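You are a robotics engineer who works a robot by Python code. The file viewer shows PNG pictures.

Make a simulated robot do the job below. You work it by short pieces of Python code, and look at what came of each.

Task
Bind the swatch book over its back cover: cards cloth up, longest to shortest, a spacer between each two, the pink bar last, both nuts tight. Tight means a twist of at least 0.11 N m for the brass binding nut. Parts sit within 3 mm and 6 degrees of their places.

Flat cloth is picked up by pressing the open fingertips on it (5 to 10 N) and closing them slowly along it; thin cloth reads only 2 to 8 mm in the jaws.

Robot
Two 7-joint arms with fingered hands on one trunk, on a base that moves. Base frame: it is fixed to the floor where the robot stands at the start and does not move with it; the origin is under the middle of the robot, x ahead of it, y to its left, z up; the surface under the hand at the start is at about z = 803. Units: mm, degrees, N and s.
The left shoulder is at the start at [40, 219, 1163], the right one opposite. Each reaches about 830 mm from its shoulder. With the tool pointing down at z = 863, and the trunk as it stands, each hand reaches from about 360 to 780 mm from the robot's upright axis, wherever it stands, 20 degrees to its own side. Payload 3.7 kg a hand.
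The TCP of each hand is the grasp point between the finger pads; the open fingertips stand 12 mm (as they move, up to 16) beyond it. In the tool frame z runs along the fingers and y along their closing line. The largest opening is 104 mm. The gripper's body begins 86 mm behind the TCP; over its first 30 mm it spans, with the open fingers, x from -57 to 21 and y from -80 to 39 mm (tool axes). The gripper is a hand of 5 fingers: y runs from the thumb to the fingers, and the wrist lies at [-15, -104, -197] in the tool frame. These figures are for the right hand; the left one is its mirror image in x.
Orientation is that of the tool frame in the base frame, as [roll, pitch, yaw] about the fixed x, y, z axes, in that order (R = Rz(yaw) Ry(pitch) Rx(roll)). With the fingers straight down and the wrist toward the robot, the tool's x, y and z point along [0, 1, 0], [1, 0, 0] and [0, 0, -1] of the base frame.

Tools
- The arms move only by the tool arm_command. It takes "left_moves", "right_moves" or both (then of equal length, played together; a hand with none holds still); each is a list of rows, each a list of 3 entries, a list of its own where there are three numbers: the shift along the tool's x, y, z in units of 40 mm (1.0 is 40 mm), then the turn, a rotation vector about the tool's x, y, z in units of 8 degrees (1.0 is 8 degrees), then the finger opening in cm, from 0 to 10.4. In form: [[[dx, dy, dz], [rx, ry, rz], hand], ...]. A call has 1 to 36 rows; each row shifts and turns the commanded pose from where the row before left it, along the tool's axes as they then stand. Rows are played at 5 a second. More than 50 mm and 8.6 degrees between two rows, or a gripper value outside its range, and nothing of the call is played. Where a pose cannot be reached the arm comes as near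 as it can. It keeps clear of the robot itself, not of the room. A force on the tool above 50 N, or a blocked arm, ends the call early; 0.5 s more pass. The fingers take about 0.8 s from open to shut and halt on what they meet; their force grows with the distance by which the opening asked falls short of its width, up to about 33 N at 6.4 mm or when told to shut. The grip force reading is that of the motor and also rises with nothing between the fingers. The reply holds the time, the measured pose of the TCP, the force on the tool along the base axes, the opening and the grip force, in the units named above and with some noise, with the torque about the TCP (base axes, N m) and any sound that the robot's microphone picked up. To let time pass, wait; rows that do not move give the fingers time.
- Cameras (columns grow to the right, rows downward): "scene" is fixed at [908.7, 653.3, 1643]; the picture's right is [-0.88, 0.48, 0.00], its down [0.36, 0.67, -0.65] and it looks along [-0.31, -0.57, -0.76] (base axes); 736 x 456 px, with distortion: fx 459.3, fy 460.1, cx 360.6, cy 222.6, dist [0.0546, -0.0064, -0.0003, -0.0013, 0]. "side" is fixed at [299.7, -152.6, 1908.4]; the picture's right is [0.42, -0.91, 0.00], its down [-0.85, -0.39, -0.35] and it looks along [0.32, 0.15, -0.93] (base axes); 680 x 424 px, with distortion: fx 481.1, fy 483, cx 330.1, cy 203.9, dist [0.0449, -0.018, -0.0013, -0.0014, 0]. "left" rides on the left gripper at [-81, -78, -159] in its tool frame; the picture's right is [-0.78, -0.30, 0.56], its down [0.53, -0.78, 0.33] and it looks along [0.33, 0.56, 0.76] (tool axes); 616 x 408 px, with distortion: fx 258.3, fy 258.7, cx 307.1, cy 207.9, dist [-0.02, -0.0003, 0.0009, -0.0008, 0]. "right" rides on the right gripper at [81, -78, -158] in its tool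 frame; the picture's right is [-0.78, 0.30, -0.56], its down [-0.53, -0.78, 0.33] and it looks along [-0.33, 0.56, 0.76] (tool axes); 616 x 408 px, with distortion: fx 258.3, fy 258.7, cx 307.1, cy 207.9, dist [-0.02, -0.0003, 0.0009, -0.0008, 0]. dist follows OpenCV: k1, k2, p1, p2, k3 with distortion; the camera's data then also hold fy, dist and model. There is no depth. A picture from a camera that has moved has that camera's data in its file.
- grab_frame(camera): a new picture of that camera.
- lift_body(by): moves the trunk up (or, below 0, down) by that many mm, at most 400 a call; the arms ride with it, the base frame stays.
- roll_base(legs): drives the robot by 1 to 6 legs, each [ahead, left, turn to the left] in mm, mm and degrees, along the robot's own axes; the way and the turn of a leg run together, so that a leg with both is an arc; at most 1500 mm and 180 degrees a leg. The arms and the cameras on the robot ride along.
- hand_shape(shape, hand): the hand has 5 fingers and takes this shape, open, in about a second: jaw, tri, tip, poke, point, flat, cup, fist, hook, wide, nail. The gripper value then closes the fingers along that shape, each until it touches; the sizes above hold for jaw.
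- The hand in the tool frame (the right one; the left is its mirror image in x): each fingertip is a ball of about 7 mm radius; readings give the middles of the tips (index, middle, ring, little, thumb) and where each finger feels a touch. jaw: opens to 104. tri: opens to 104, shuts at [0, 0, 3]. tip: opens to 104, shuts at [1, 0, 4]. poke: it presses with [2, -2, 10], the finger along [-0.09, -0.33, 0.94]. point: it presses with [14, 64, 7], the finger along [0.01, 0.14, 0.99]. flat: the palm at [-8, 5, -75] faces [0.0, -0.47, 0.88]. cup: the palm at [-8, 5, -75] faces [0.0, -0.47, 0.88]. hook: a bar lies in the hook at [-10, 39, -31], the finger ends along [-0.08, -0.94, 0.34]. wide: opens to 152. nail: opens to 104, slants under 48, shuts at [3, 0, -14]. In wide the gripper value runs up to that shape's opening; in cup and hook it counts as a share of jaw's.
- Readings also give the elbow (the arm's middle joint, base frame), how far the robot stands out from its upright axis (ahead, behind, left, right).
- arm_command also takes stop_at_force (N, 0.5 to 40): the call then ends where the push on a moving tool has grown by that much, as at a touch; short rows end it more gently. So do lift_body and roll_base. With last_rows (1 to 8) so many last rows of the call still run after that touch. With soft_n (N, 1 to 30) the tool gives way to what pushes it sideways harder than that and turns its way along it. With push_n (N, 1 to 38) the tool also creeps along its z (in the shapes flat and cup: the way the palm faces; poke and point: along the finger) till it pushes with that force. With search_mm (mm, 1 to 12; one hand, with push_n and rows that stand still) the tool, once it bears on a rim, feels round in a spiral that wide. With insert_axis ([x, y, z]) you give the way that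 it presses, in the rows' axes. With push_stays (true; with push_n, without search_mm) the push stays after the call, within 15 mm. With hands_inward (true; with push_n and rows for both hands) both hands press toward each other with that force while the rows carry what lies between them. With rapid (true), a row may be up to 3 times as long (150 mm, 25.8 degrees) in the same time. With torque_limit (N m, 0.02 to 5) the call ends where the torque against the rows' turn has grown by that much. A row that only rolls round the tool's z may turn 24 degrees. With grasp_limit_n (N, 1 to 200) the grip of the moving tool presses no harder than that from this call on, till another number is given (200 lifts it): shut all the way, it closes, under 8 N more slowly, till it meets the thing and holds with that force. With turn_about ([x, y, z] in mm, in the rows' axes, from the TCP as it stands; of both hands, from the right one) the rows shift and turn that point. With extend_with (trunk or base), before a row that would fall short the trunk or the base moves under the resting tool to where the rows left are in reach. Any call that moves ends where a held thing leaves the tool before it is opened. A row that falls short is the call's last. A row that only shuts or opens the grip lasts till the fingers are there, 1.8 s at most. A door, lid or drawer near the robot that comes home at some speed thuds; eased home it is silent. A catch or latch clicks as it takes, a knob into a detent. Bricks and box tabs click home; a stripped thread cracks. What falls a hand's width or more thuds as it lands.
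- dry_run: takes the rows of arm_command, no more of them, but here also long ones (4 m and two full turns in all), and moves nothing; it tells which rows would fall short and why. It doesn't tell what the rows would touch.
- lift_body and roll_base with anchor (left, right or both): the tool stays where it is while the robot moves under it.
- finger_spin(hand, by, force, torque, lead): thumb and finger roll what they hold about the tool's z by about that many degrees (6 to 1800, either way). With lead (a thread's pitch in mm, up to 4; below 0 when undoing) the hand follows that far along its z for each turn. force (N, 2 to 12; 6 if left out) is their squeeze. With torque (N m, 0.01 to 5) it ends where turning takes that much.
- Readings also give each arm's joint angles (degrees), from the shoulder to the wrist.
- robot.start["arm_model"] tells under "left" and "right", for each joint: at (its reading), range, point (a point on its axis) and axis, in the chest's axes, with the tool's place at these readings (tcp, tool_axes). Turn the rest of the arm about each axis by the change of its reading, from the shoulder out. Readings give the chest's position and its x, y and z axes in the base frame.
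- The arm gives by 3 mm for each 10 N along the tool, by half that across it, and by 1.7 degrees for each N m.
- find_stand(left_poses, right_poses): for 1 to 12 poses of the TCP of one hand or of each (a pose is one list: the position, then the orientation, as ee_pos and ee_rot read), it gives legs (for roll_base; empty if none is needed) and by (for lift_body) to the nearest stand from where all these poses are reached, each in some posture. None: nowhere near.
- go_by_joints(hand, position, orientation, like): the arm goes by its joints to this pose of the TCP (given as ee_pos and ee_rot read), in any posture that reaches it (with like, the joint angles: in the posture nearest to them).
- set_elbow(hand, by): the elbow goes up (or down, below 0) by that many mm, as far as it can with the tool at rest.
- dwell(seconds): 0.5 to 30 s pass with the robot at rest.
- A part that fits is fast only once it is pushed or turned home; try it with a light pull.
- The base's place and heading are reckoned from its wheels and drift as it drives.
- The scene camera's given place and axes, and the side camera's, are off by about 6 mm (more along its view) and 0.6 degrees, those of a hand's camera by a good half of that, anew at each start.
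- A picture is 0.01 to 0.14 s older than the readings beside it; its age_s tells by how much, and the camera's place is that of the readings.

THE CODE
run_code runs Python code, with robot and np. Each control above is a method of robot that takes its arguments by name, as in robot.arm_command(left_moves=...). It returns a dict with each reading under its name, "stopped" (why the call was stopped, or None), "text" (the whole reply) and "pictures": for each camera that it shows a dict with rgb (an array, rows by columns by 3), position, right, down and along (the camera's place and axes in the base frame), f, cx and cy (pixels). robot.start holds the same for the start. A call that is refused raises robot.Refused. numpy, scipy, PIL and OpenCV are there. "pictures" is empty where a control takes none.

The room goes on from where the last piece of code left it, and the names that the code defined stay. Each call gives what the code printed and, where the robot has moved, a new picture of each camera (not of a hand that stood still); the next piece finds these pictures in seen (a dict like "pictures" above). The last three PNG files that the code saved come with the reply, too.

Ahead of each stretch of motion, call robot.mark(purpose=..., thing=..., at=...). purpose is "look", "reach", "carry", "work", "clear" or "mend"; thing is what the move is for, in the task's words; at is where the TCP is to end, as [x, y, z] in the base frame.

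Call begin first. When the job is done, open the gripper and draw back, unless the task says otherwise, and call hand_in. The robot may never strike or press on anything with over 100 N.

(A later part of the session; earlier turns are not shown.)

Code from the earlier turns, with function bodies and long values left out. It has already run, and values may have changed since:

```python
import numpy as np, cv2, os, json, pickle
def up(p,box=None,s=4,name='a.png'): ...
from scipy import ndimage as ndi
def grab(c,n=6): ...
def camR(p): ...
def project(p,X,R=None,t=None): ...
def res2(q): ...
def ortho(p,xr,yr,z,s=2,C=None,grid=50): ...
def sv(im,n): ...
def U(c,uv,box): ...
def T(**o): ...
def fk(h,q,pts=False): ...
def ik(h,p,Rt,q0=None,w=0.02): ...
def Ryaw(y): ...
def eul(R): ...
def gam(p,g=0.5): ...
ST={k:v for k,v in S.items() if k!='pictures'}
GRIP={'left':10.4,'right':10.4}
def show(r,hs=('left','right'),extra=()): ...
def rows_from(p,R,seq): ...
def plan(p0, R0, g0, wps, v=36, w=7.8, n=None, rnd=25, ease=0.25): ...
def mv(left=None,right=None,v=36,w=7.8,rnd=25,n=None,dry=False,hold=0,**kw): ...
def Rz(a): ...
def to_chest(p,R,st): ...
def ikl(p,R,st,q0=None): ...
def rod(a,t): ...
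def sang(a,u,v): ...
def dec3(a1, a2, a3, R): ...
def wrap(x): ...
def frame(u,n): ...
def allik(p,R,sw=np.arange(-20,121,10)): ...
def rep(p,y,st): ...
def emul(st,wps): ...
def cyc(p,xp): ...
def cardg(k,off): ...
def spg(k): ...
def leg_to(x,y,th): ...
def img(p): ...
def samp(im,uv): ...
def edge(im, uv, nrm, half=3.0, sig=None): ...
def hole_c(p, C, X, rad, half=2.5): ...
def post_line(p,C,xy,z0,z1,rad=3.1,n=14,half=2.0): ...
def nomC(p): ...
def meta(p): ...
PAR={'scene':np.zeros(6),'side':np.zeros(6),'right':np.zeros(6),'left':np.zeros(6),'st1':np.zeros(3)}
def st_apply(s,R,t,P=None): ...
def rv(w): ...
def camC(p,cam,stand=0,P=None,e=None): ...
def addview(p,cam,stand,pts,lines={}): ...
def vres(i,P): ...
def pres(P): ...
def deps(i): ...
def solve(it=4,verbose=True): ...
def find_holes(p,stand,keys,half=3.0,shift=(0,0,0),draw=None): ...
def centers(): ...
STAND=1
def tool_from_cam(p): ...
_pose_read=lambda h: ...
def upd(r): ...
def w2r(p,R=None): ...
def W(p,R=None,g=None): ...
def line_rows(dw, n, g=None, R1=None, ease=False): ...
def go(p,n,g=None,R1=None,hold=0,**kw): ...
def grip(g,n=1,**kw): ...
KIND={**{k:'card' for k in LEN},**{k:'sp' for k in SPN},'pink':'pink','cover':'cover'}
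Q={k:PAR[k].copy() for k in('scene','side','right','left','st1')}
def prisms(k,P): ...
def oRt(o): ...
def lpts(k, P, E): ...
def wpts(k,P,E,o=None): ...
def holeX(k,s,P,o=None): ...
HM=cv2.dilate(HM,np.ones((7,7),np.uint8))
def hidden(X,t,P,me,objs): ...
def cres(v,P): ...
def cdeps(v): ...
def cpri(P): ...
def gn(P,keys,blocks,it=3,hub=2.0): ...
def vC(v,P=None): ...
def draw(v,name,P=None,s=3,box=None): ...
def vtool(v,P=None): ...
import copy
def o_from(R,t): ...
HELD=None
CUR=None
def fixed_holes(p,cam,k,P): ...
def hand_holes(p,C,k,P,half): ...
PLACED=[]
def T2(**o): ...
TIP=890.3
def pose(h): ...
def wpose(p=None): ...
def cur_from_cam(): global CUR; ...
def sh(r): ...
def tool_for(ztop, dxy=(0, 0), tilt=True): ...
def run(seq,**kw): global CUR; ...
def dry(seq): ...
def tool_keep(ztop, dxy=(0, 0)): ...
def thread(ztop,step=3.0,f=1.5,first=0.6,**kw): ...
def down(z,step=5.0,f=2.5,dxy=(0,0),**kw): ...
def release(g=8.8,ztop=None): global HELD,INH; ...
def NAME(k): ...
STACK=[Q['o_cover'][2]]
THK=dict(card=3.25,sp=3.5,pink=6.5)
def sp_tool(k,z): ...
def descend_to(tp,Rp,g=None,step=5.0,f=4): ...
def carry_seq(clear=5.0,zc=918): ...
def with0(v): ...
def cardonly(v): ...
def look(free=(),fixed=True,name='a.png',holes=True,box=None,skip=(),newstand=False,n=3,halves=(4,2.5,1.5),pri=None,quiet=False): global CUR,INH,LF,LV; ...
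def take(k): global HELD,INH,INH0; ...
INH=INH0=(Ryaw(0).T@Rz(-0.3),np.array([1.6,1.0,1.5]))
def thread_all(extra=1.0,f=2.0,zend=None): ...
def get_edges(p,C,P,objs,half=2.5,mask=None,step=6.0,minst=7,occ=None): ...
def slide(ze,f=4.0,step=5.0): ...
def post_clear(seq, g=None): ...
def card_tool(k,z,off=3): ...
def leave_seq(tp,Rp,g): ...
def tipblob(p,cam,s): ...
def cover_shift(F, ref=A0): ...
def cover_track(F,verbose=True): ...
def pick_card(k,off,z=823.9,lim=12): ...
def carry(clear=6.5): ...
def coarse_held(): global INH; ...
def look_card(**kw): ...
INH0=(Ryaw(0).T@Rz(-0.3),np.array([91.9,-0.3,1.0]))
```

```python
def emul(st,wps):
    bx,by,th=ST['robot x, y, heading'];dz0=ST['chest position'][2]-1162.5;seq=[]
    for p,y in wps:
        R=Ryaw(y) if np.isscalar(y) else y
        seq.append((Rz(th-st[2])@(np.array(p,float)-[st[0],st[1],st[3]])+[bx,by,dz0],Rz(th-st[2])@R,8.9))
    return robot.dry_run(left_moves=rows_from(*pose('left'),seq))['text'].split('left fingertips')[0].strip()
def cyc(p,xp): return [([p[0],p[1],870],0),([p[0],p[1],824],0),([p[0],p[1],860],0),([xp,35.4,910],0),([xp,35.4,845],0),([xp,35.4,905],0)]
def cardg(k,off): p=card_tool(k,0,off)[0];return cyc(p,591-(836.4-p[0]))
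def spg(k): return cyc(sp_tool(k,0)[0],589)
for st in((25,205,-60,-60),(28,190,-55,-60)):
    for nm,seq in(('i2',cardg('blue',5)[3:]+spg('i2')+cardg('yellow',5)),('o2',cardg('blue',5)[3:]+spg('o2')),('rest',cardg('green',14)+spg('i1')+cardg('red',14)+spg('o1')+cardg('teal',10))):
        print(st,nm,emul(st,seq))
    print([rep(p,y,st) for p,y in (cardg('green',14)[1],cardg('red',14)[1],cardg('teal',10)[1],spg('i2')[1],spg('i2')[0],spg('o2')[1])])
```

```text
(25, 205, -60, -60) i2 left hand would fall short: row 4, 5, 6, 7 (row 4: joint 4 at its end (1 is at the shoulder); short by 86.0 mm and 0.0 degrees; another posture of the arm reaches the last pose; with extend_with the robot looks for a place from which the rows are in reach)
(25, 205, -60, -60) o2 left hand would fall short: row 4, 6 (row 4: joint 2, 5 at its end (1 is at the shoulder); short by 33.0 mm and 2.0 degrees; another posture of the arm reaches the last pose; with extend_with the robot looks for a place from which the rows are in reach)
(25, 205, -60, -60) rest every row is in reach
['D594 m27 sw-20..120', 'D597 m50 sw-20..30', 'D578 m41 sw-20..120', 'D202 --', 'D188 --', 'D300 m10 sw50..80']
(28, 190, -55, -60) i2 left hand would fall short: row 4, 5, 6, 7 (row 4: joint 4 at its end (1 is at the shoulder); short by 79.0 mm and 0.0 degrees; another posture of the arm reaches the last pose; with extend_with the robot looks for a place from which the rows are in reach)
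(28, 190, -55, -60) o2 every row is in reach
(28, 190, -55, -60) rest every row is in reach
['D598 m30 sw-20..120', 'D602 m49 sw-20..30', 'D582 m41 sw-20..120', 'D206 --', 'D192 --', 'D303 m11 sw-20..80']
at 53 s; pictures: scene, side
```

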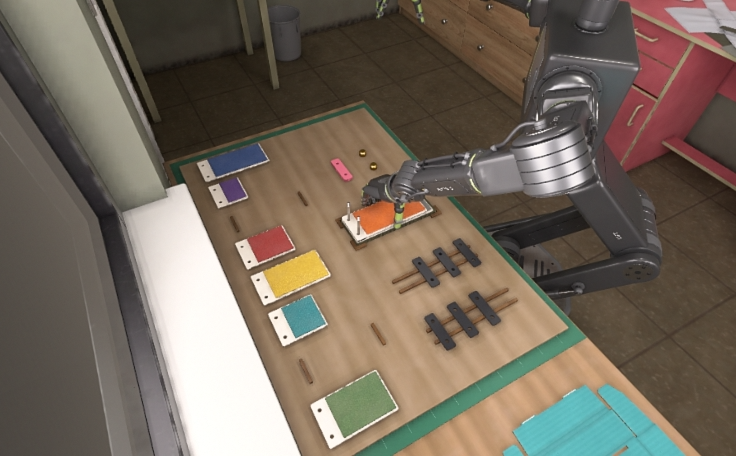

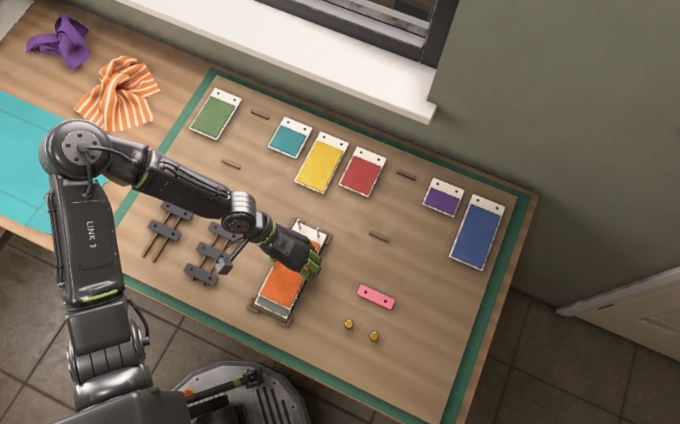

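```python
def goto_next(k,off=3,hover=845):
    global STACK
    sp=KIND[k]!='card';tl=(lambda z:sp_tool(k,z)) if sp else (lambda z:card_tool(k,z,off));g=8.9 if sp else 8.55
    seq=leave_seq(*tl(hover),g);seq=[(p,R,8.9 if i<3 else g) for i,(p,R,_) in enumerate(seq)]
    pc=post_clear(seq);txt=robot.dry_run(left_moves=rows_from(*CUR,seq+[(*tl(824),g)]))['text'].split('left fingertips')[0].strip();print('post clearance',pc,txt)
    if pc<4 or not txt.startswith('every row'): return False
    zt=Q['o_'+HELD][2];exp=STACK[-1]+THK[KIND[HELD]];print('expected top',exp,'seen',round(zt,2))
    release(8.9)
    robot.mark(purpose='reach',thing=NAME(k),at=[float(x) for x in tl(824)[0]]);run(seq);return True
THK.update(card=3.2,sp=3.4)
if goto_next('i2'):
    P=look(box=(130,60,460,408));up(LF['scene'],(310,160,450,260),8,'b.png')
```

```text
post clearance 45.6 every row is in reach
expected top 831.2 seen 830.8
t 53.8 stopped: None | read [497.9, 37.9, 833.3] [-179.9, -0.3, -0.7] F [-0.1, 0.0, -0.4] T [-0.01, 0.01, -0.03] w 89.3 gf 0.0 q [-17.3, 115.9, -15.1, 124.3, 124.8, -14.5, -40.1]
   {'left_mean force': [-0.21, 0.07, -0.21], 'left_fingertips': [[-6.0, 51.3, 3.9], [10.9, 51.1, 3.7], [28.0, 52.9, 2.0], [41.9, 49.9, -15.5], [0.0, -52.7, 3.7]]}
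t 56.8 stopped: None | read [397.8, 218.8, 845.1] [-180.0, -0.2, -0.2] F [-0.7, 0.0, 0.6] T [-0.02, 0.0, -0.02] w 89.3 gf 0.0 q [48.8, 135.8, -91.2, 138.7, 140.1, -29.7, -85.1]
   {'left_fingertips': [[-6.0, 51.3, 3.9], [10.9, 51.1, 3.7], [28.0, 52.9, 2.0], [42.3, 47.6, -14.0], [0.0, -52.7, 3.7]]}
tool [399.   217.12 844.94] [-179.95   -0.07   -0.33] e [-0.01  0.07  0.17 -0.94 -0.08 -0.99] sd [0.25 0.26 0.39] rms 0.51 101 []
at 57 s; pictures: scene, left, side, a.png, b.png
```

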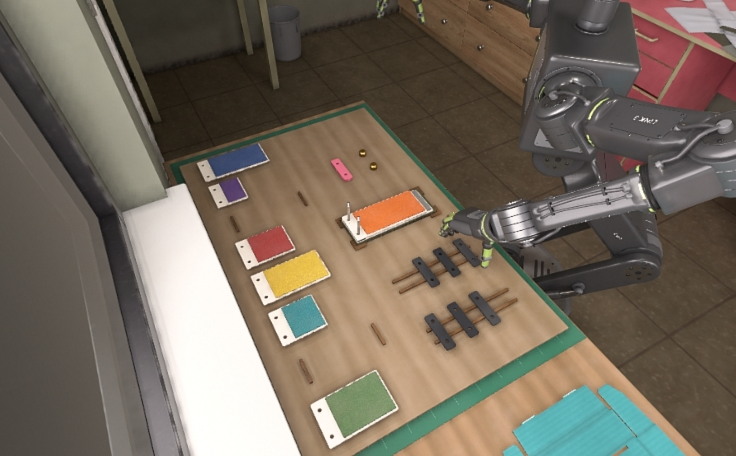

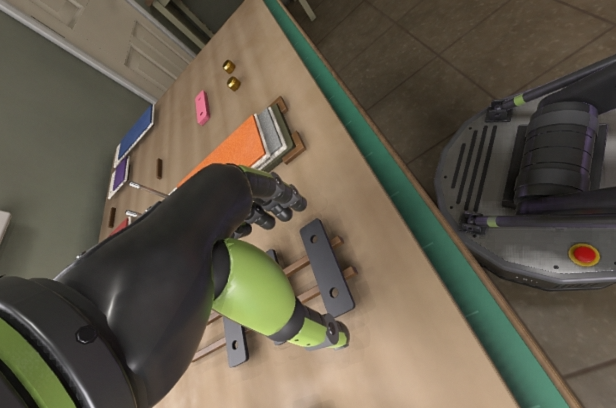

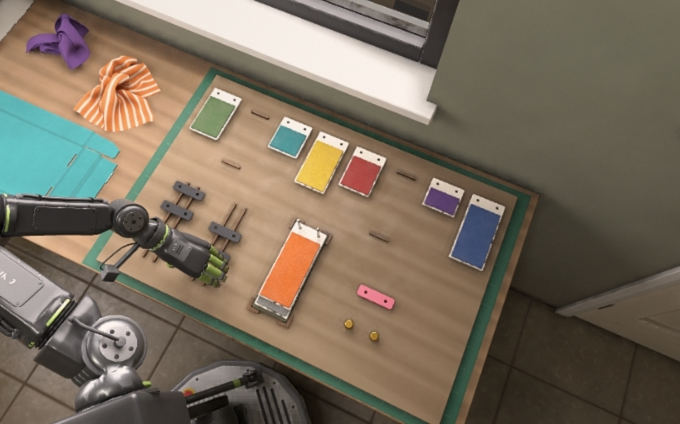

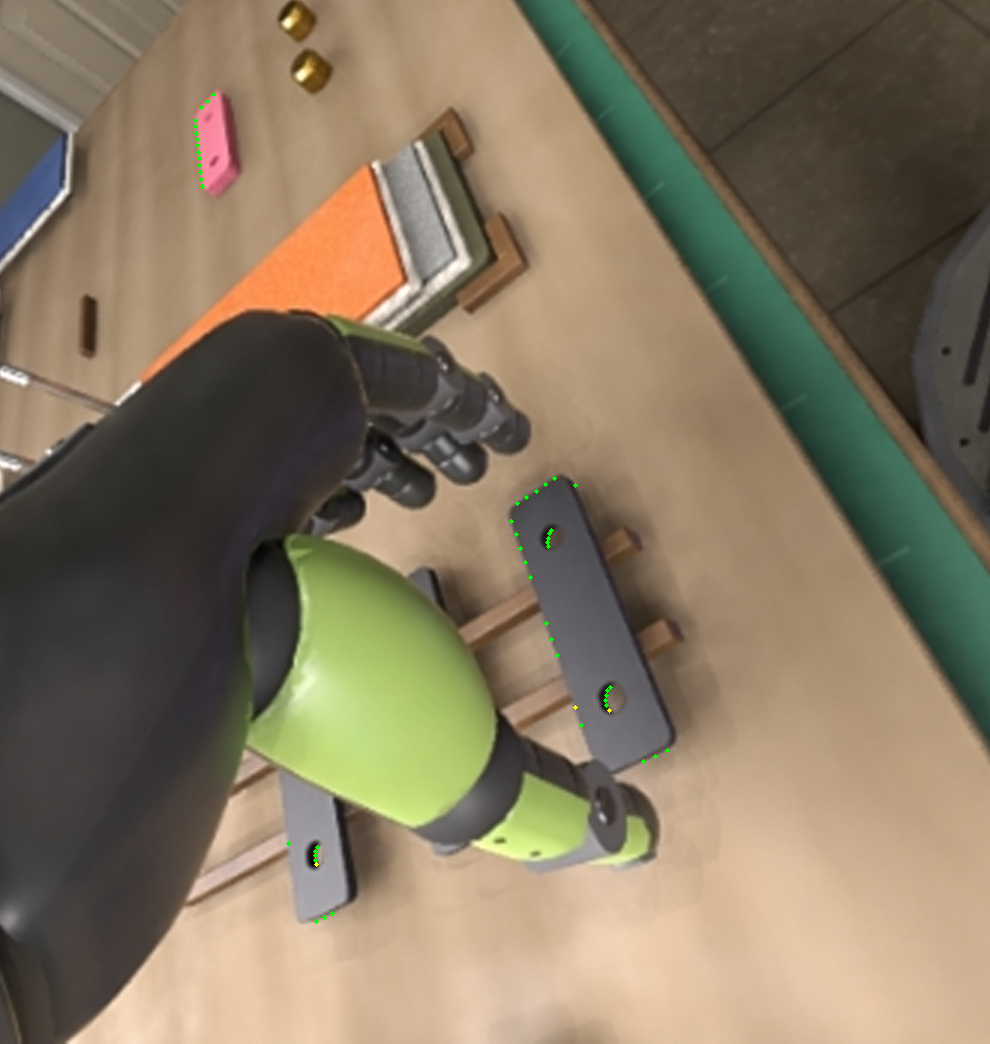

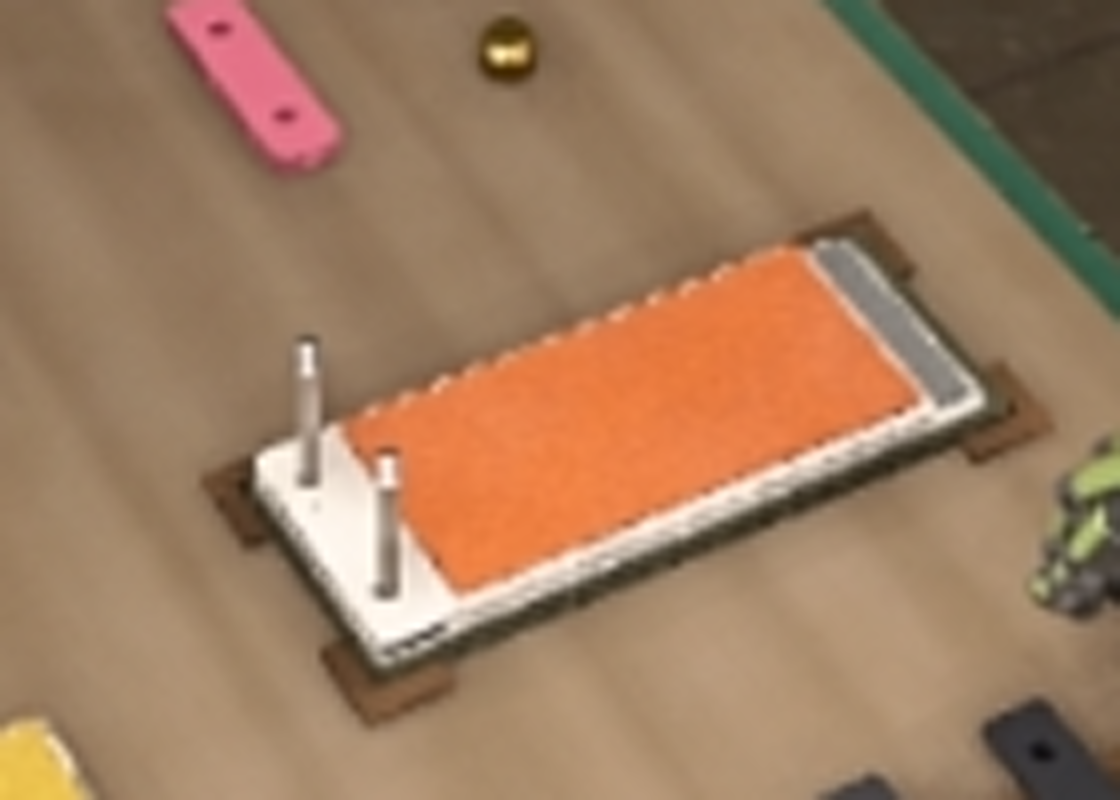

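```python
def pick_sp(k,z=824.8,lim=10):
    tp,Rp=sp_tool(k,z);r=run(descend_to(tp,Rp,8.9),stop_at_force=4)
    P=look(name=None,fixed=False)
    if abs(CUR[0][2]-z)>1.6 or np.linalg.norm(CUR[0][:2]-tp[:2])>1.9: print('CHECK before closing',tp);return False
    r=run([(*CUR,7.4)],grasp_limit_n=lim)
    P=look(free=[k],name=None,pri=[1.5,1.5,.2,1,.3,.2]);take(k)
    tc=r.get('left_touch') or [None]*5
    return 74.2<r['left_grip_width']<81 and tc[0] is not None and tc[1] is not None and tc[4] is not None
def topcard(): return [k for k in PLACED if KIND[k]=='card'][-1]
def posts_seen(P,z0=None):
    C=vC(LV,P);z0=z0 or STACK[-1]+3
    for s_ in 'LR':
        o=post_line(LV['full'],C,holeX('cover',s_,Q)[:2],z0,z0+16,rad=2.85,half=1.5);print('post',s_,(o[1]-holeX('cover',s_,Q)[:2]).round(2),round(o[2],2),np.round(o[3],2))
if pick_sp('i2'):
    dry(carry_seq(5));carry(5);P=look(free=[topcard()],box=(160,110,560,408));posts_seen(P)
```

```text
t 58.2 stopped: None | read [396.8, 216.5, 825.7] [180.0, -0.1, 0.4] F [0.8, -0.5, -0.2] T [-0.03, 0.04, -0.02] w 89.3 gf 0.1 q [48.5, 132.4, -94.8, 138.1, 138.1, -25.5, -85.3]
   {'left_fingertips': [[-6.0, 51.3, 3.9], [10.9, 51.1, 3.7], [28.0, 52.9, 2.0], [42.3, 47.6, -14.0], [0.0, -52.7, 3.7]]}
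tool [398.28 214.58 825.14] [-179.96    0.05    0.23] e [-0.02 -0.01  0.04 -1.37  0.52  0.87] sd [0.24 0.26 0.39] rms 0.51 112 []
t 59.0 stopped: None | read [396.9, 216.7, 826.0] [180.0, -0.1, 0.4] F [0.2, -0.4, 0.1] T [0.02, -0.03, 0.04] w 80.2 gf 9.9 q [48.5, 132.5, -94.7, 138.1, 138.1, -25.5, -85.3]
   {'left_mean force': [0.14, 0.2, 0.0], 'left_fingertips': [[-6.2, 44.8, 4.3], [11.0, 45.8, 3.9], [28.1, 44.4, 1.4], [41.8, 44.1, -13.0], [1.0, -44.8, 3.7]], 'left_touch': [[-6.2, 40.2, 4.0], [9.6, 39.9, 3.0], None, None, [0.5, -40.4, 4.0]]}
tool [399.44 214.75 824.58] [-179.99   -0.04    0.17] e [-0.07 -0.04 -0.02 -0.19  0.74 -0.15] sd [0.49 0.32 0.46] rms 0.47 113 []
   i2 [401.25 215.12 823.99  -0.67   0.     0.  ] +- [0.34 0.29 0.2  0.25 0.3  0.19] n 25 | to posts [-190.05  180.02   -0.61]
in hand [ 1.81 -0.37  0.59]
every row is in reach
t 62.9 stopped: None | read [587.6, 36.9, 900.8] [-180.0, -0.1, 0.7] F [-0.5, -0.1, 0.9] T [-0.03, 0.0, -0.02] w 80.2 gf 9.7 q [-16.0, 102.2, 5.7, 106.0, 121.2, -45.0, -38.9]
   {'left_fingertips': [[-6.2, 44.8, 4.3], [11.0, 45.8, 3.9], [28.5, 40.3, 1.0], [42.2, 40.8, -12.1], [1.0, -44.8, 3.7]], 'left_touch': [[-5.5, 39.9, 5.0], [8.6, 39.8, 3.9], None, None, [0.2, -39.0, 3.5]]}
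tool [588.19  34.42 899.84] [-179.9    -0.23    0.69] e [ 0.03 -0.04  0.09  0.45  0.66 -0.06] sd [0.29 0.24 0.15] rms 0.67 291 ['pinkL']
   orange [591.33  35.23 830.65  -0.23   0.     0.01] +- [0.11 0.18 0.23 0.06 0.05 0.05] n 93 | to posts [ 0.03  0.13 -0.17]
   i2 [589.89  33.78 899.22   0.21   0.9    0.45] +- [0.23 0.24 0.34 0.24 0.66 0.3 ] n 56 | to posts [-1.41 -1.32  0.27]
   in hand [1.68 0.66 0.62] [-0.48  1.13  0.35]
post L [-0.3  -0.53] 5.74 [0.33 0.1 ]
post R [-0.62 -0.55] 5.73 [0.8  0.12]
at 63 s; pictures: scene, left, side, a.png
```

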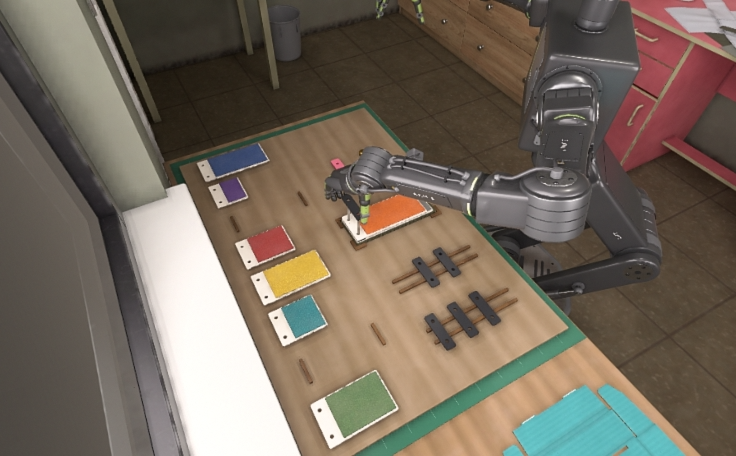

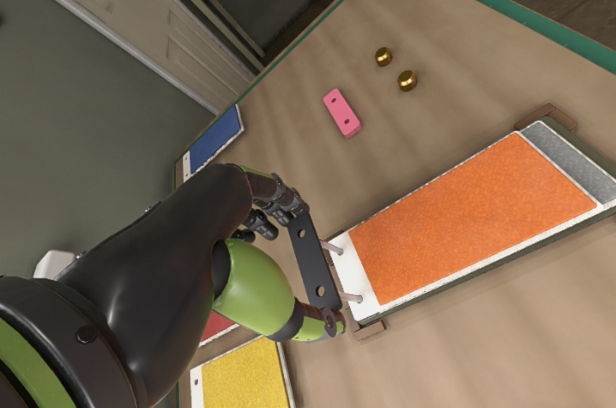

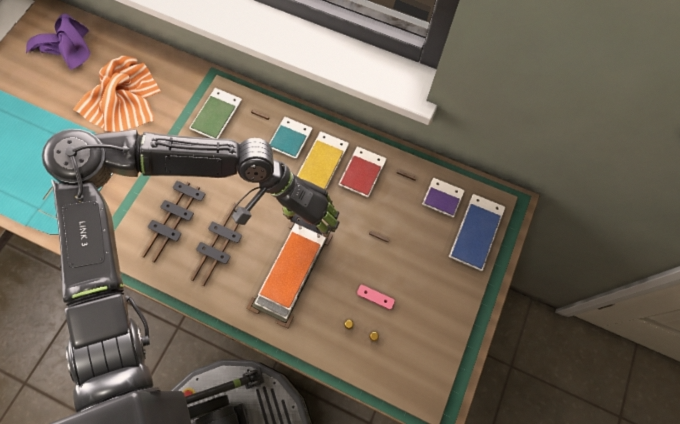

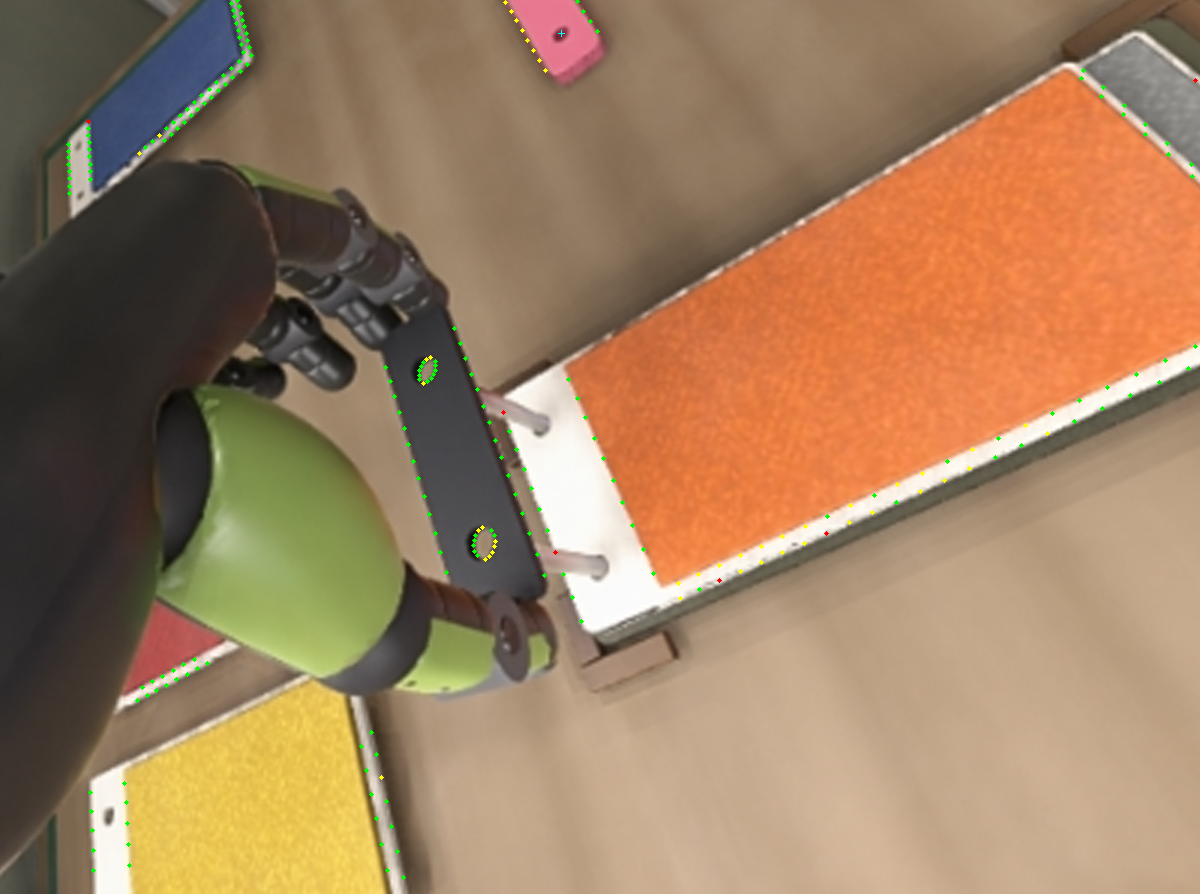

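```python
_ge4=get_edges
def get_edges(p,C,P,objs,half=2.5,mask=None,step=6.0,minst=7,occ=None):
    out=_ge4(p,C,P,objs,half,mask,step,minst,occ)
    for k in list(out):
        if k in PLACED and KIND[k]=='card' and k!='gray':
            E=out[k][0];g=~((E[:,0]==0)&(np.abs(E[:,2])>.999))
            if g.any(): out[k]=tuple(x[g] for x in out[k])
            else: del out[k]
    return out
def thread_all(extra=0.3,f=3.5,dxy=(0,0)):
    z0=Q['o_'+HELD][2];g=GRIP['left'];ze=STACK[-1]+THK[KIND[HELD]]-extra;z1=TIP-3
    zs=np.r_[z0-0.8,np.linspace(z0-0.8,z1,int(np.ceil((z0-0.8-z1)/3.5))+1)[1:]]
    if ze<z1: zs=np.r_[zs,np.linspace(z1,ze,int(np.ceil((z1-ze)/5))+1)[1:]]
    return run([(*tool_keep(z,dxy),g) for z in zs],stop_at_force=f)
STACK[-1]=Q['o_orange'][2]=830.9
r=thread_all(dxy=(-0.35,-0.45))
P=look(box=(160,110,520,408))
```

```text
t 66.5 stopped: None | read [588.8, 37.5, 835.7] [-180.0, -0.1, 0.7] F [-0.2, 0.8, -0.4] T [-0.01, -0.01, 0.0] w 77.1 gf 9.6 q [-33.1, 102.5, 11.3, 104.4, 122.7, -35.0, -44.9]
   {'left_fingertips': [[-6.2, 44.8, 4.3], [11.0, 45.0, 4.1], [28.5, 40.3, 1.0], [42.2, 40.8, -12.1], [-0.5, -44.8, 3.5]], 'left_touch': [[-5.2, 39.9, 4.5], [8.4, 40.6, 4.0], None, None, [-0.8, -39.6, 3.7]]}
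tool [589.17  35.18 835.34] [-179.96   -0.2     0.6 ] e [-0.02  0.07  0.02 -0.26 -0.38  0.02] sd [0.16 0.09 0.11] rms 0.7 233 ['pinkL', 'pinkR']
   i2 [591.01  35.57 834.78  -0.37  -0.38  -0.03] +- [0.2  2.   0.35 0.29 0.78 0.35] n 26 | to posts [-0.29  0.47 -0.31]
   in hand [ 1.84 -0.37  0.56] [-0.97 -0.18 -0.08]
at 67 s; pictures: scene, left, side, a.png
```

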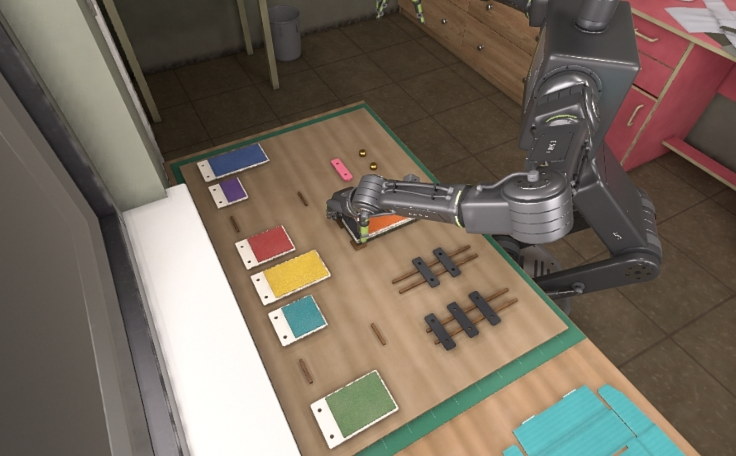

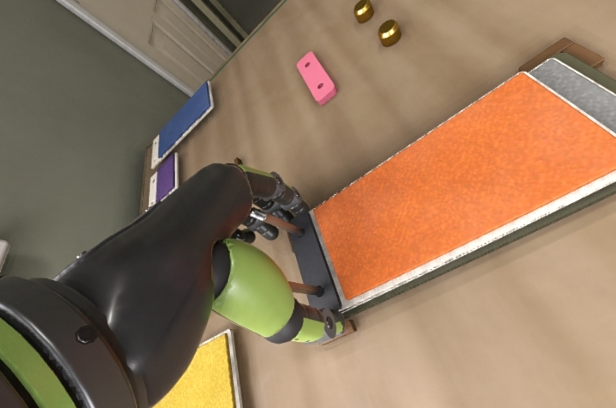

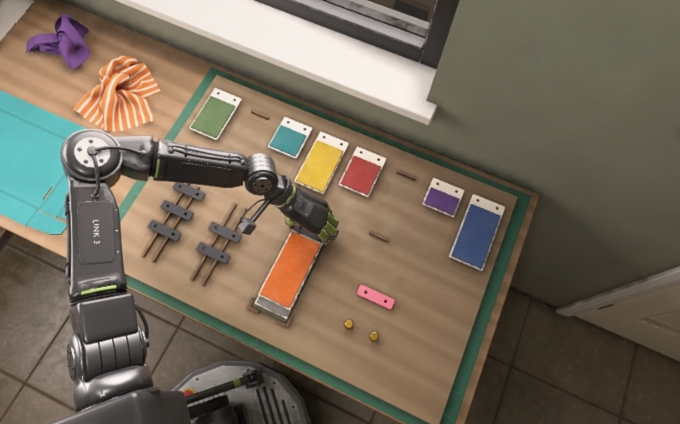

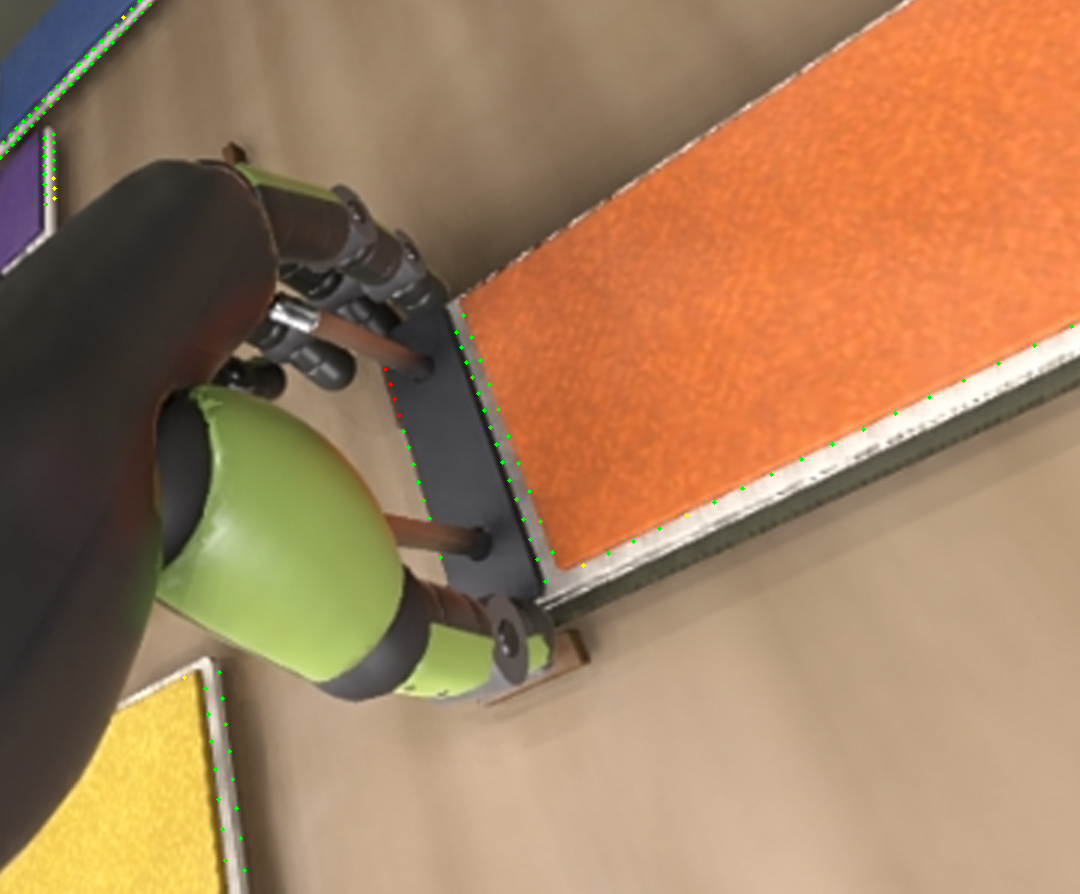

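```python
Rst=(28,-85,-55,-60)
print(emul(Rst,[([580,-218,915],-10)]+cardg('blue',5)), rep(*cardg('blue',5)[1],Rst))
def roll_to(st,thing,at):
    global STAND,CUR
    lg=leg_to(*st[:3]);robot.mark(purpose='reach' if HELD is None else 'carry',thing=thing,at=[float(x) for x in at])
    r=upd(robot.roll_base(legs=[lg]));print('leg',np.round(lg,1),r['stopped'],r['robot x, y, heading'],r['chest position'])
    Q['st%d'%(STAND+1)]=Q['st%d'%STAND].copy();STAND+=1;PAR['st%d'%STAND]=Q['st%d'%STAND];cur_from_cam();return r
release(8.9)
t,R=CUR;seq=[(t+[0,0,7],R,8.9)]+plan(t+[0,0,7],R,8.9,[(np.r_[t[:2],915],None,None)],v=30);print(post_clear(seq))
robot.mark(purpose='clear',thing='spacer',at=[float(t[0]),float(t[1]),915.]);run(seq)
r=roll_to(Rst,'blue card',[580,-218,915])
P=look(newstand=True,halves=(7,5,3,1.5),holes=False)
```

```text
left hand would fall short: row 2, 3, 4 (row 2: joint 1, 5 at its end (1 is at the shoulder); short by 30.0 mm and 1.0 degrees; another posture of the arm reaches the last pose; with extend_with the robot looks for a place from which the rows are in reach) D596 m52 sw-20..30
t 67.7 stopped: None | read [588.0, 37.1, 834.5] [-180.0, -0.1, 0.7] F [-0.4, 0.5, 0.1] T [0.03, 0.03, 0.0] w 90.3 gf 0.0 q [-33.0, 102.5, 11.2, 104.6, 122.5, -34.8, -44.7]
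   {'left_mean force': [-0.32, -0.38, -0.13], 'left_fingertips': [[-5.9, 52.6, 4.4], [11.3, 51.6, 4.6], [28.2, 52.4, 0.8], [42.6, 50.5, -16.9], [-0.4, -52.1, 3.5]]}
16.2
t 69.2 stopped: None | read [587.9, 36.8, 915.5] [-180.0, -0.1, 0.7] F [0.4, 0.2, 1.1] T [0.0, 0.0, -0.02] w 90.3 gf 0.1 q [-12.9, 102.5, 5.3, 105.9, 121.6, -47.6, -37.9]
   {'left_fingertips': [[-5.9, 52.6, 4.4], [11.3, 51.6, 4.6], [28.2, 52.4, 0.8], [43.5, 51.2, -16.0], [-0.4, -52.1, 3.5]]}
leg [117.5 -92.  -10.6] None [23.2, -83.4, -55.1] [27.2, -86.9, 1100.4]
stand [ 0.31 -2.78 -0.19]
tool [ 577.75 -218.56  915.81] [179.99   0.21 -10.09] e [ 0.    0.24  0.   -0.   -0.    0.89] sd [0.8  0.8  0.49] rms 0.67 70 []
at 71 s; pictures: scene, right, left, side, a.png
```

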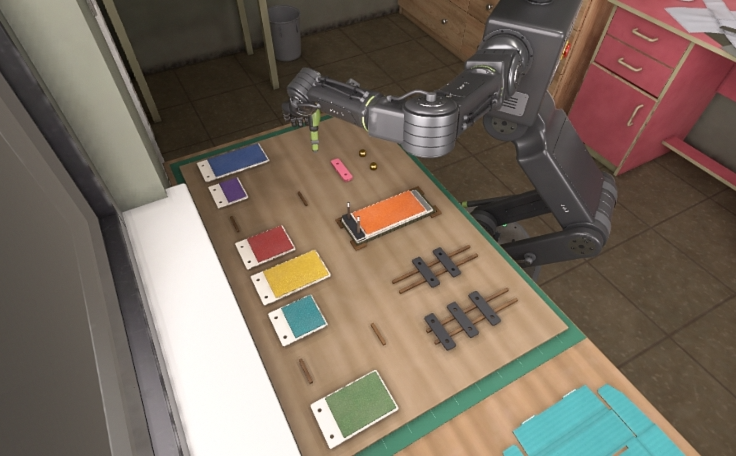

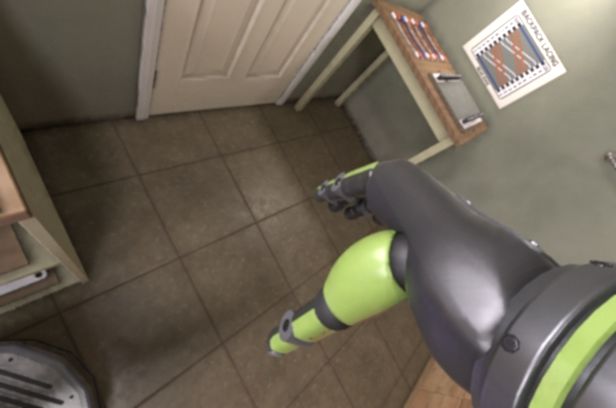

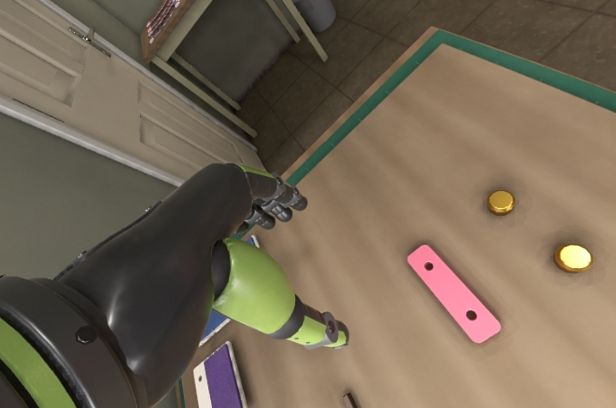

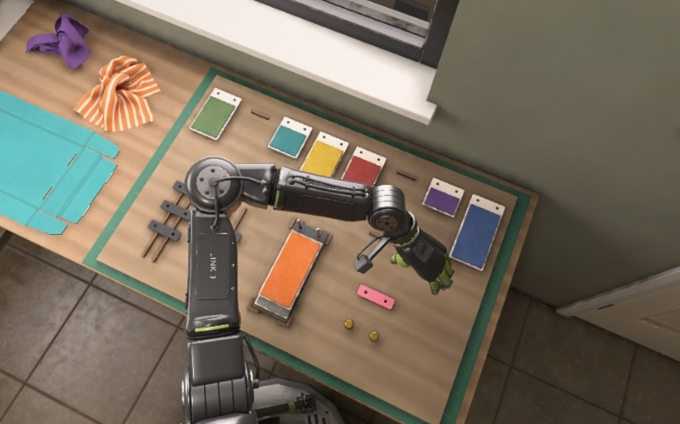

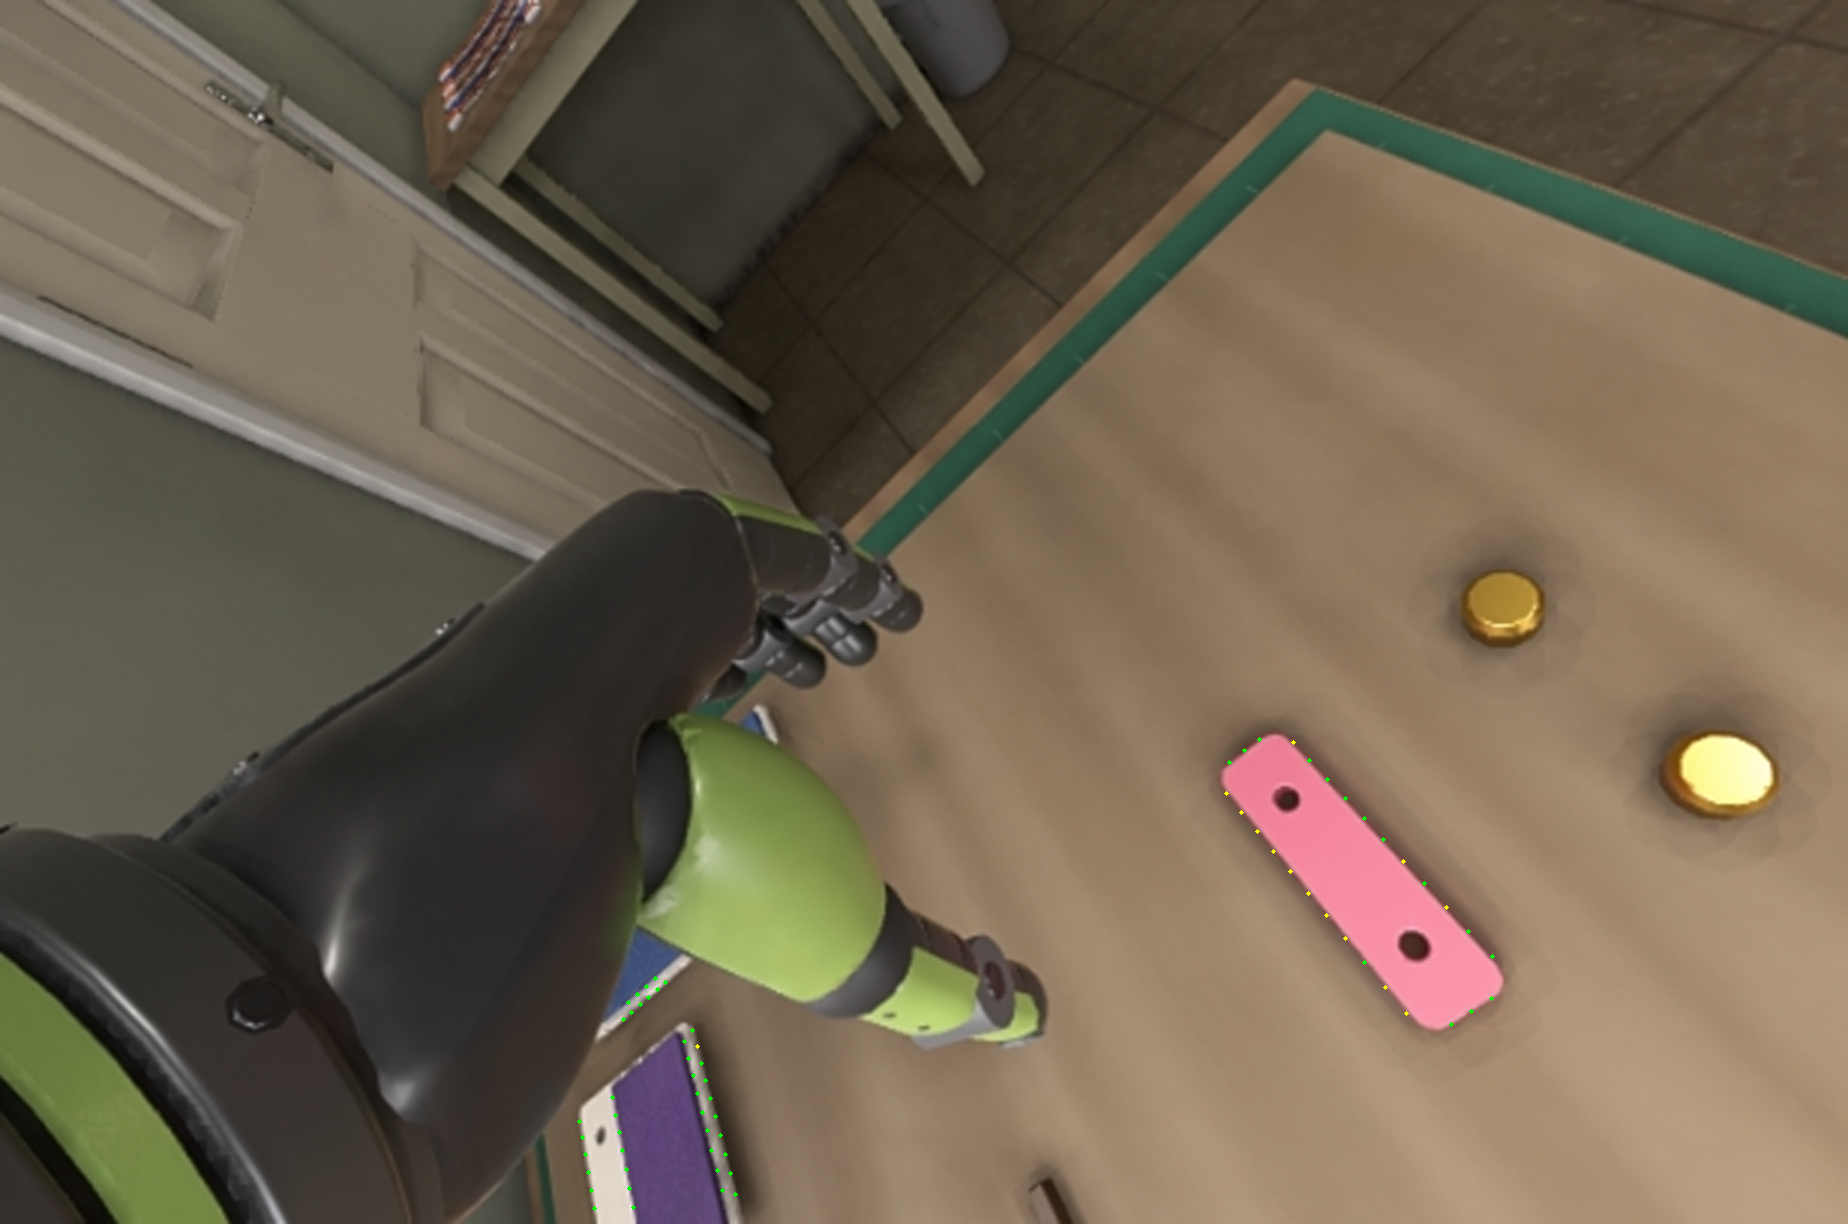

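```python
P=look(halves=(2,1.5),name=None)
P2=copy.deepcopy(Q);gn(P2,['s_pink'],[(lambda P:cres(LV,P),None,True),(lambda P:(P['s_pink']-[12.3,12.3,42.7,6.5])/2,None,False)],3);print(P2['s_pink'])
NUTV=[(LV,vC(LV,P))]
tp,Rp=card_tool('blue',845,5)
seq=plan(*CUR,8.9,[(np.r_[tp[:2]+[-30,15],872],Rp,8.55),(tp,Rp,8.55)],rnd=30);seq=[(p,R,8.55) for p,R,_ in seq]
dry(seq+descend_to(*card_tool('blue',824,5))[-1:]);print(ST['left_joint angles'],ST['left_elbow'])
```

```text
tool [ 577.58 -218.65  915.76] [179.99   0.17 -10.07] e [ 0.    0.21  0.02 -0.3  -0.11  0.8 ] sd [0.34 0.43 0.41] rms 0.68 71 ['pinkL', 'pinkR']
[12.70549228 12.12891752 42.50024785  6.5       ]
left hand would fall short: row 7, 8, 9 (row 7: joint 1, 5 at its end (1 is at the shoulder); short by 25.0 mm and 0.0 degrees; another posture of the arm reaches the last pose; with extend_with the robot looks for a place from which the rows are in reach)
[-12.9, 102.4, 5.5, 105.8, 121.9, -47.8, -38.1] [502.7, 157.0, 1168.3]
at 71 s; pictures: scene, side
```

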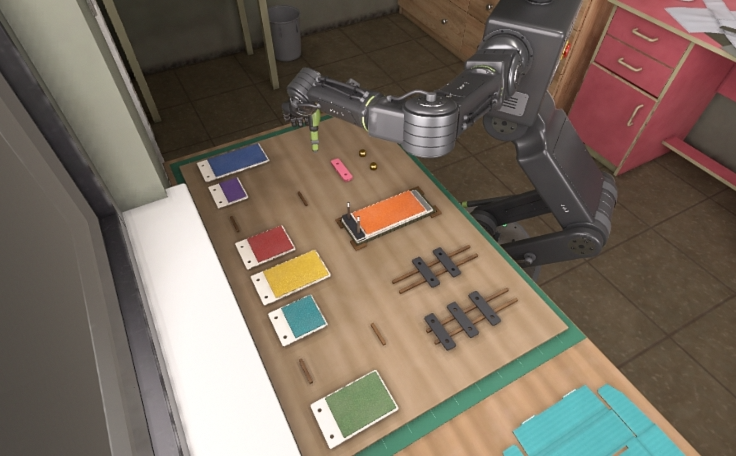

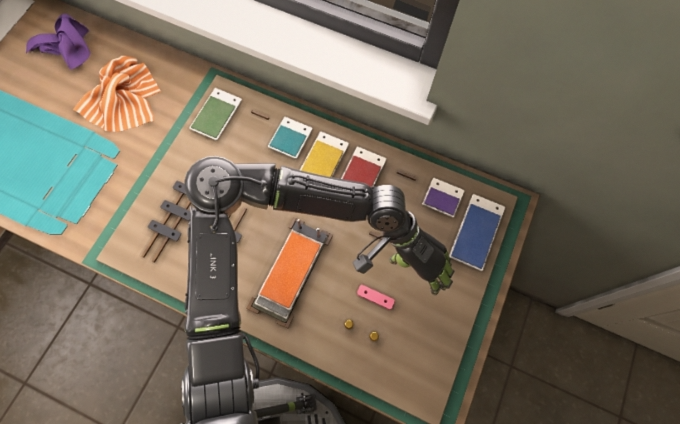

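```python
def to_ch(p,R):
    p,R=w2r(p,R);Rc=camR(dict(right=ST['chest axes'][0],down=ST['chest axes'][1],along=ST['chest axes'][2]));return Rc.T@(p-ST['chest position']),Rc.T@R
def from_ch(p,R):
    Rc=camR(dict(right=ST['chest axes'][0],down=ST['chest axes'][1],along=ST['chest axes'][2]));R,p=st_apply(STAND,Rc@R,Rc@p+ST['chest position'],Q);return p,R
def jpath(q1,n=9):
    q0=np.array(ST['left_joint angles'])
    for u in np.linspace(0,1,n):
        p,R,Pj=fk('left',q0+(q1-q0)*u,True);a,b=from_ch(p,R);print('  ',a.round(),eul(b).round(),'elbow z',from_ch(Pj[3],R)[0][2].round())
tj=np.array([742,-316,885.]);D,sol=allik(*to_ch(tj,Ryaw(0)))
for s_ in sol: print(s_[1],s_[2].round(),round(s_[0]))
print('now');D,sol0=allik(*to_ch(*CUR))
for s_ in sol0[::2]: print(s_[1],s_[2].round(),round(s_[0]))
qj=[s_[2] for s_ in sol if s_[1]==30][0];jpath(qj)
```

```text
-20 [ 73.  55. -59.  49.  97. -70. -47.] 45
-10 [ 80.  56. -73.  49. 107. -66. -48.] 49
0 [ 87.  57. -88.  49. 116. -62. -49.] 48
10 [  94.   56. -103.   49.  127.  -58.  -52.] 37
20 [ 101.   55. -118.   49.  138.  -55.  -55.] 26
30 [ 106.   53. -132.   49.  149.  -52.  -60.] 15
40 [ 111.   50. -144.   49.  161.  -51.  -65.] 3
50 [ 114.   46. -156.   49.  174.  -50.  -70.] -10
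60 [ -65.  138.   14.   49. -173.  -50.  -76.] -9
70 [ -64.  142.    4.   49. -161.  -51.  -81.] 2
80 [ -64.  146.   -5.   49. -149.  -53.  -86.] 1
90 [ -65.  149.  -14.   49. -137.  -55.  -91.] -2
100 [ -66.  153.  -22.   49. -126.  -58.  -94.] -6
110 [ 112.   23.  149.   49. -116.  -62.  -97.] -2
120 [ 110.   20.  141.   49. -106.  -66.  -98.] 6
now
-20 [ 18.  75.  -4. 105.  97. -74. -28.] 41
0 [ 115.   87. -114.  105.  110.  -58.  -32.] 33
20 [-13. 107.   2. 105. 128. -44. -42.] 36
40 [-15. 122.  -9. 105. 156. -34. -63.] 8
60 [ -21.  137.  -18.  105. -167.  -32.  -93.] -3
80 [ -28.  151.  -26.  105. -136.  -40. -118.] -4
100 [ 143.   16.  144.  105. -115.  -53. -131.] 3
120 [ 133.    4.  133.  105. -101.  -69. -137.] 14
   [ 577. -218.  918.] [180.  -0. -10.] elbow z 1164.0
   [ 610. -196.  893.] [176.   6.  -2.] elbow z 1132.0
   [ 626. -191.  860.] [173.  12.   3.] elbow z 1096.0
   [ 630. -204.  826.] [172.  18.   5.] elbow z 1067.0
   [ 629. -231.  800.] [171.  21.   4.] elbow z 1048.0
   [ 633. -263.  787.] [172.  22.   2.] elbow z 1047.0
   [ 650. -291.  792.] [174.  18.   0.] elbow z 1063.0
   [ 687. -310.  822.] [177.  11.  -1.] elbow z 1097.0
   [ 742. -316.  885.] [180.  -0.  -0.] elbow z 1146.0
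at 71 s; pictures: none, as the robot has not moved
```

```python
robot.mark(purpose='reach',thing='blue card',at=[float(x) for x in card_tool('blue',824,5)[0]])
r=upd(robot.set_elbow(hand='left',by=-135));sh(r);print(r['left_elbow'])
P=look(halves=(3,2,1.5),name=None)
seq=plan(*CUR,8.9,[(np.r_[tp[:2]+[-30,15],872],Rp,8.55),(tp,Rp,8.55)],rnd=30);seq=[(p,R,8.55) for p,R,_ in seq]
txt=robot.dry_run(left_moves=rows_from(*CUR,seq+descend_to(*card_tool('blue',824,5))[-1:]))['text'];print(txt)
if txt.startswith('every'):
    run(seq);P=look(free=['blue'],newstand=True)
```

```text
t 72.5 stopped: None | read [577.4, -215.5, 914.3] [179.9, 0.0, -9.9] F [0.0, 0.1, 0.5] T [0.0, -0.01, -0.01] w 90.3 gf 0.0 q [-36.7, 93.7, 37.0, 105.7, 111.8, -56.9, -32.4]
   {'left_fingertips': [[-5.9, 52.6, 4.4], [11.3, 51.6, 4.6], [28.2, 52.4, 0.8], [43.5, 51.2, -16.0], [-0.4, -52.1, 3.5]], 'left hand out of reach, approached as far as the arm can': 'row 1'}
[508.4, 160.4, 1115.9]
tool [ 577.79 -217.89  915.15] [-179.94    0.17  -10.01] e [ 0.01  0.19  0.05 -0.61  0.21  0.58] sd [0.34 0.43 0.4 ] rms 0.65 70 ['pinkL', 'pinkR']
left hand would fall short: row 7, 8, 9 (row 7: joint 1, 5 at its end (1 is at the shoulder); short by 23.0 mm and 0.0 degrees; another posture of the arm reaches the last pose; with extend_with the robot looks for a place from which the rows are in reach)
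left fingertips at the last pose, as now bent (base frame): [[750.0, -373.0, 821.0], [767.0, -372.0, 821.0], [784.0, -373.0, 824.0], [799.0, -372.0, 841.0], [756.0, -269.0, 822.0]]
at 72 s; pictures: scene, side
```

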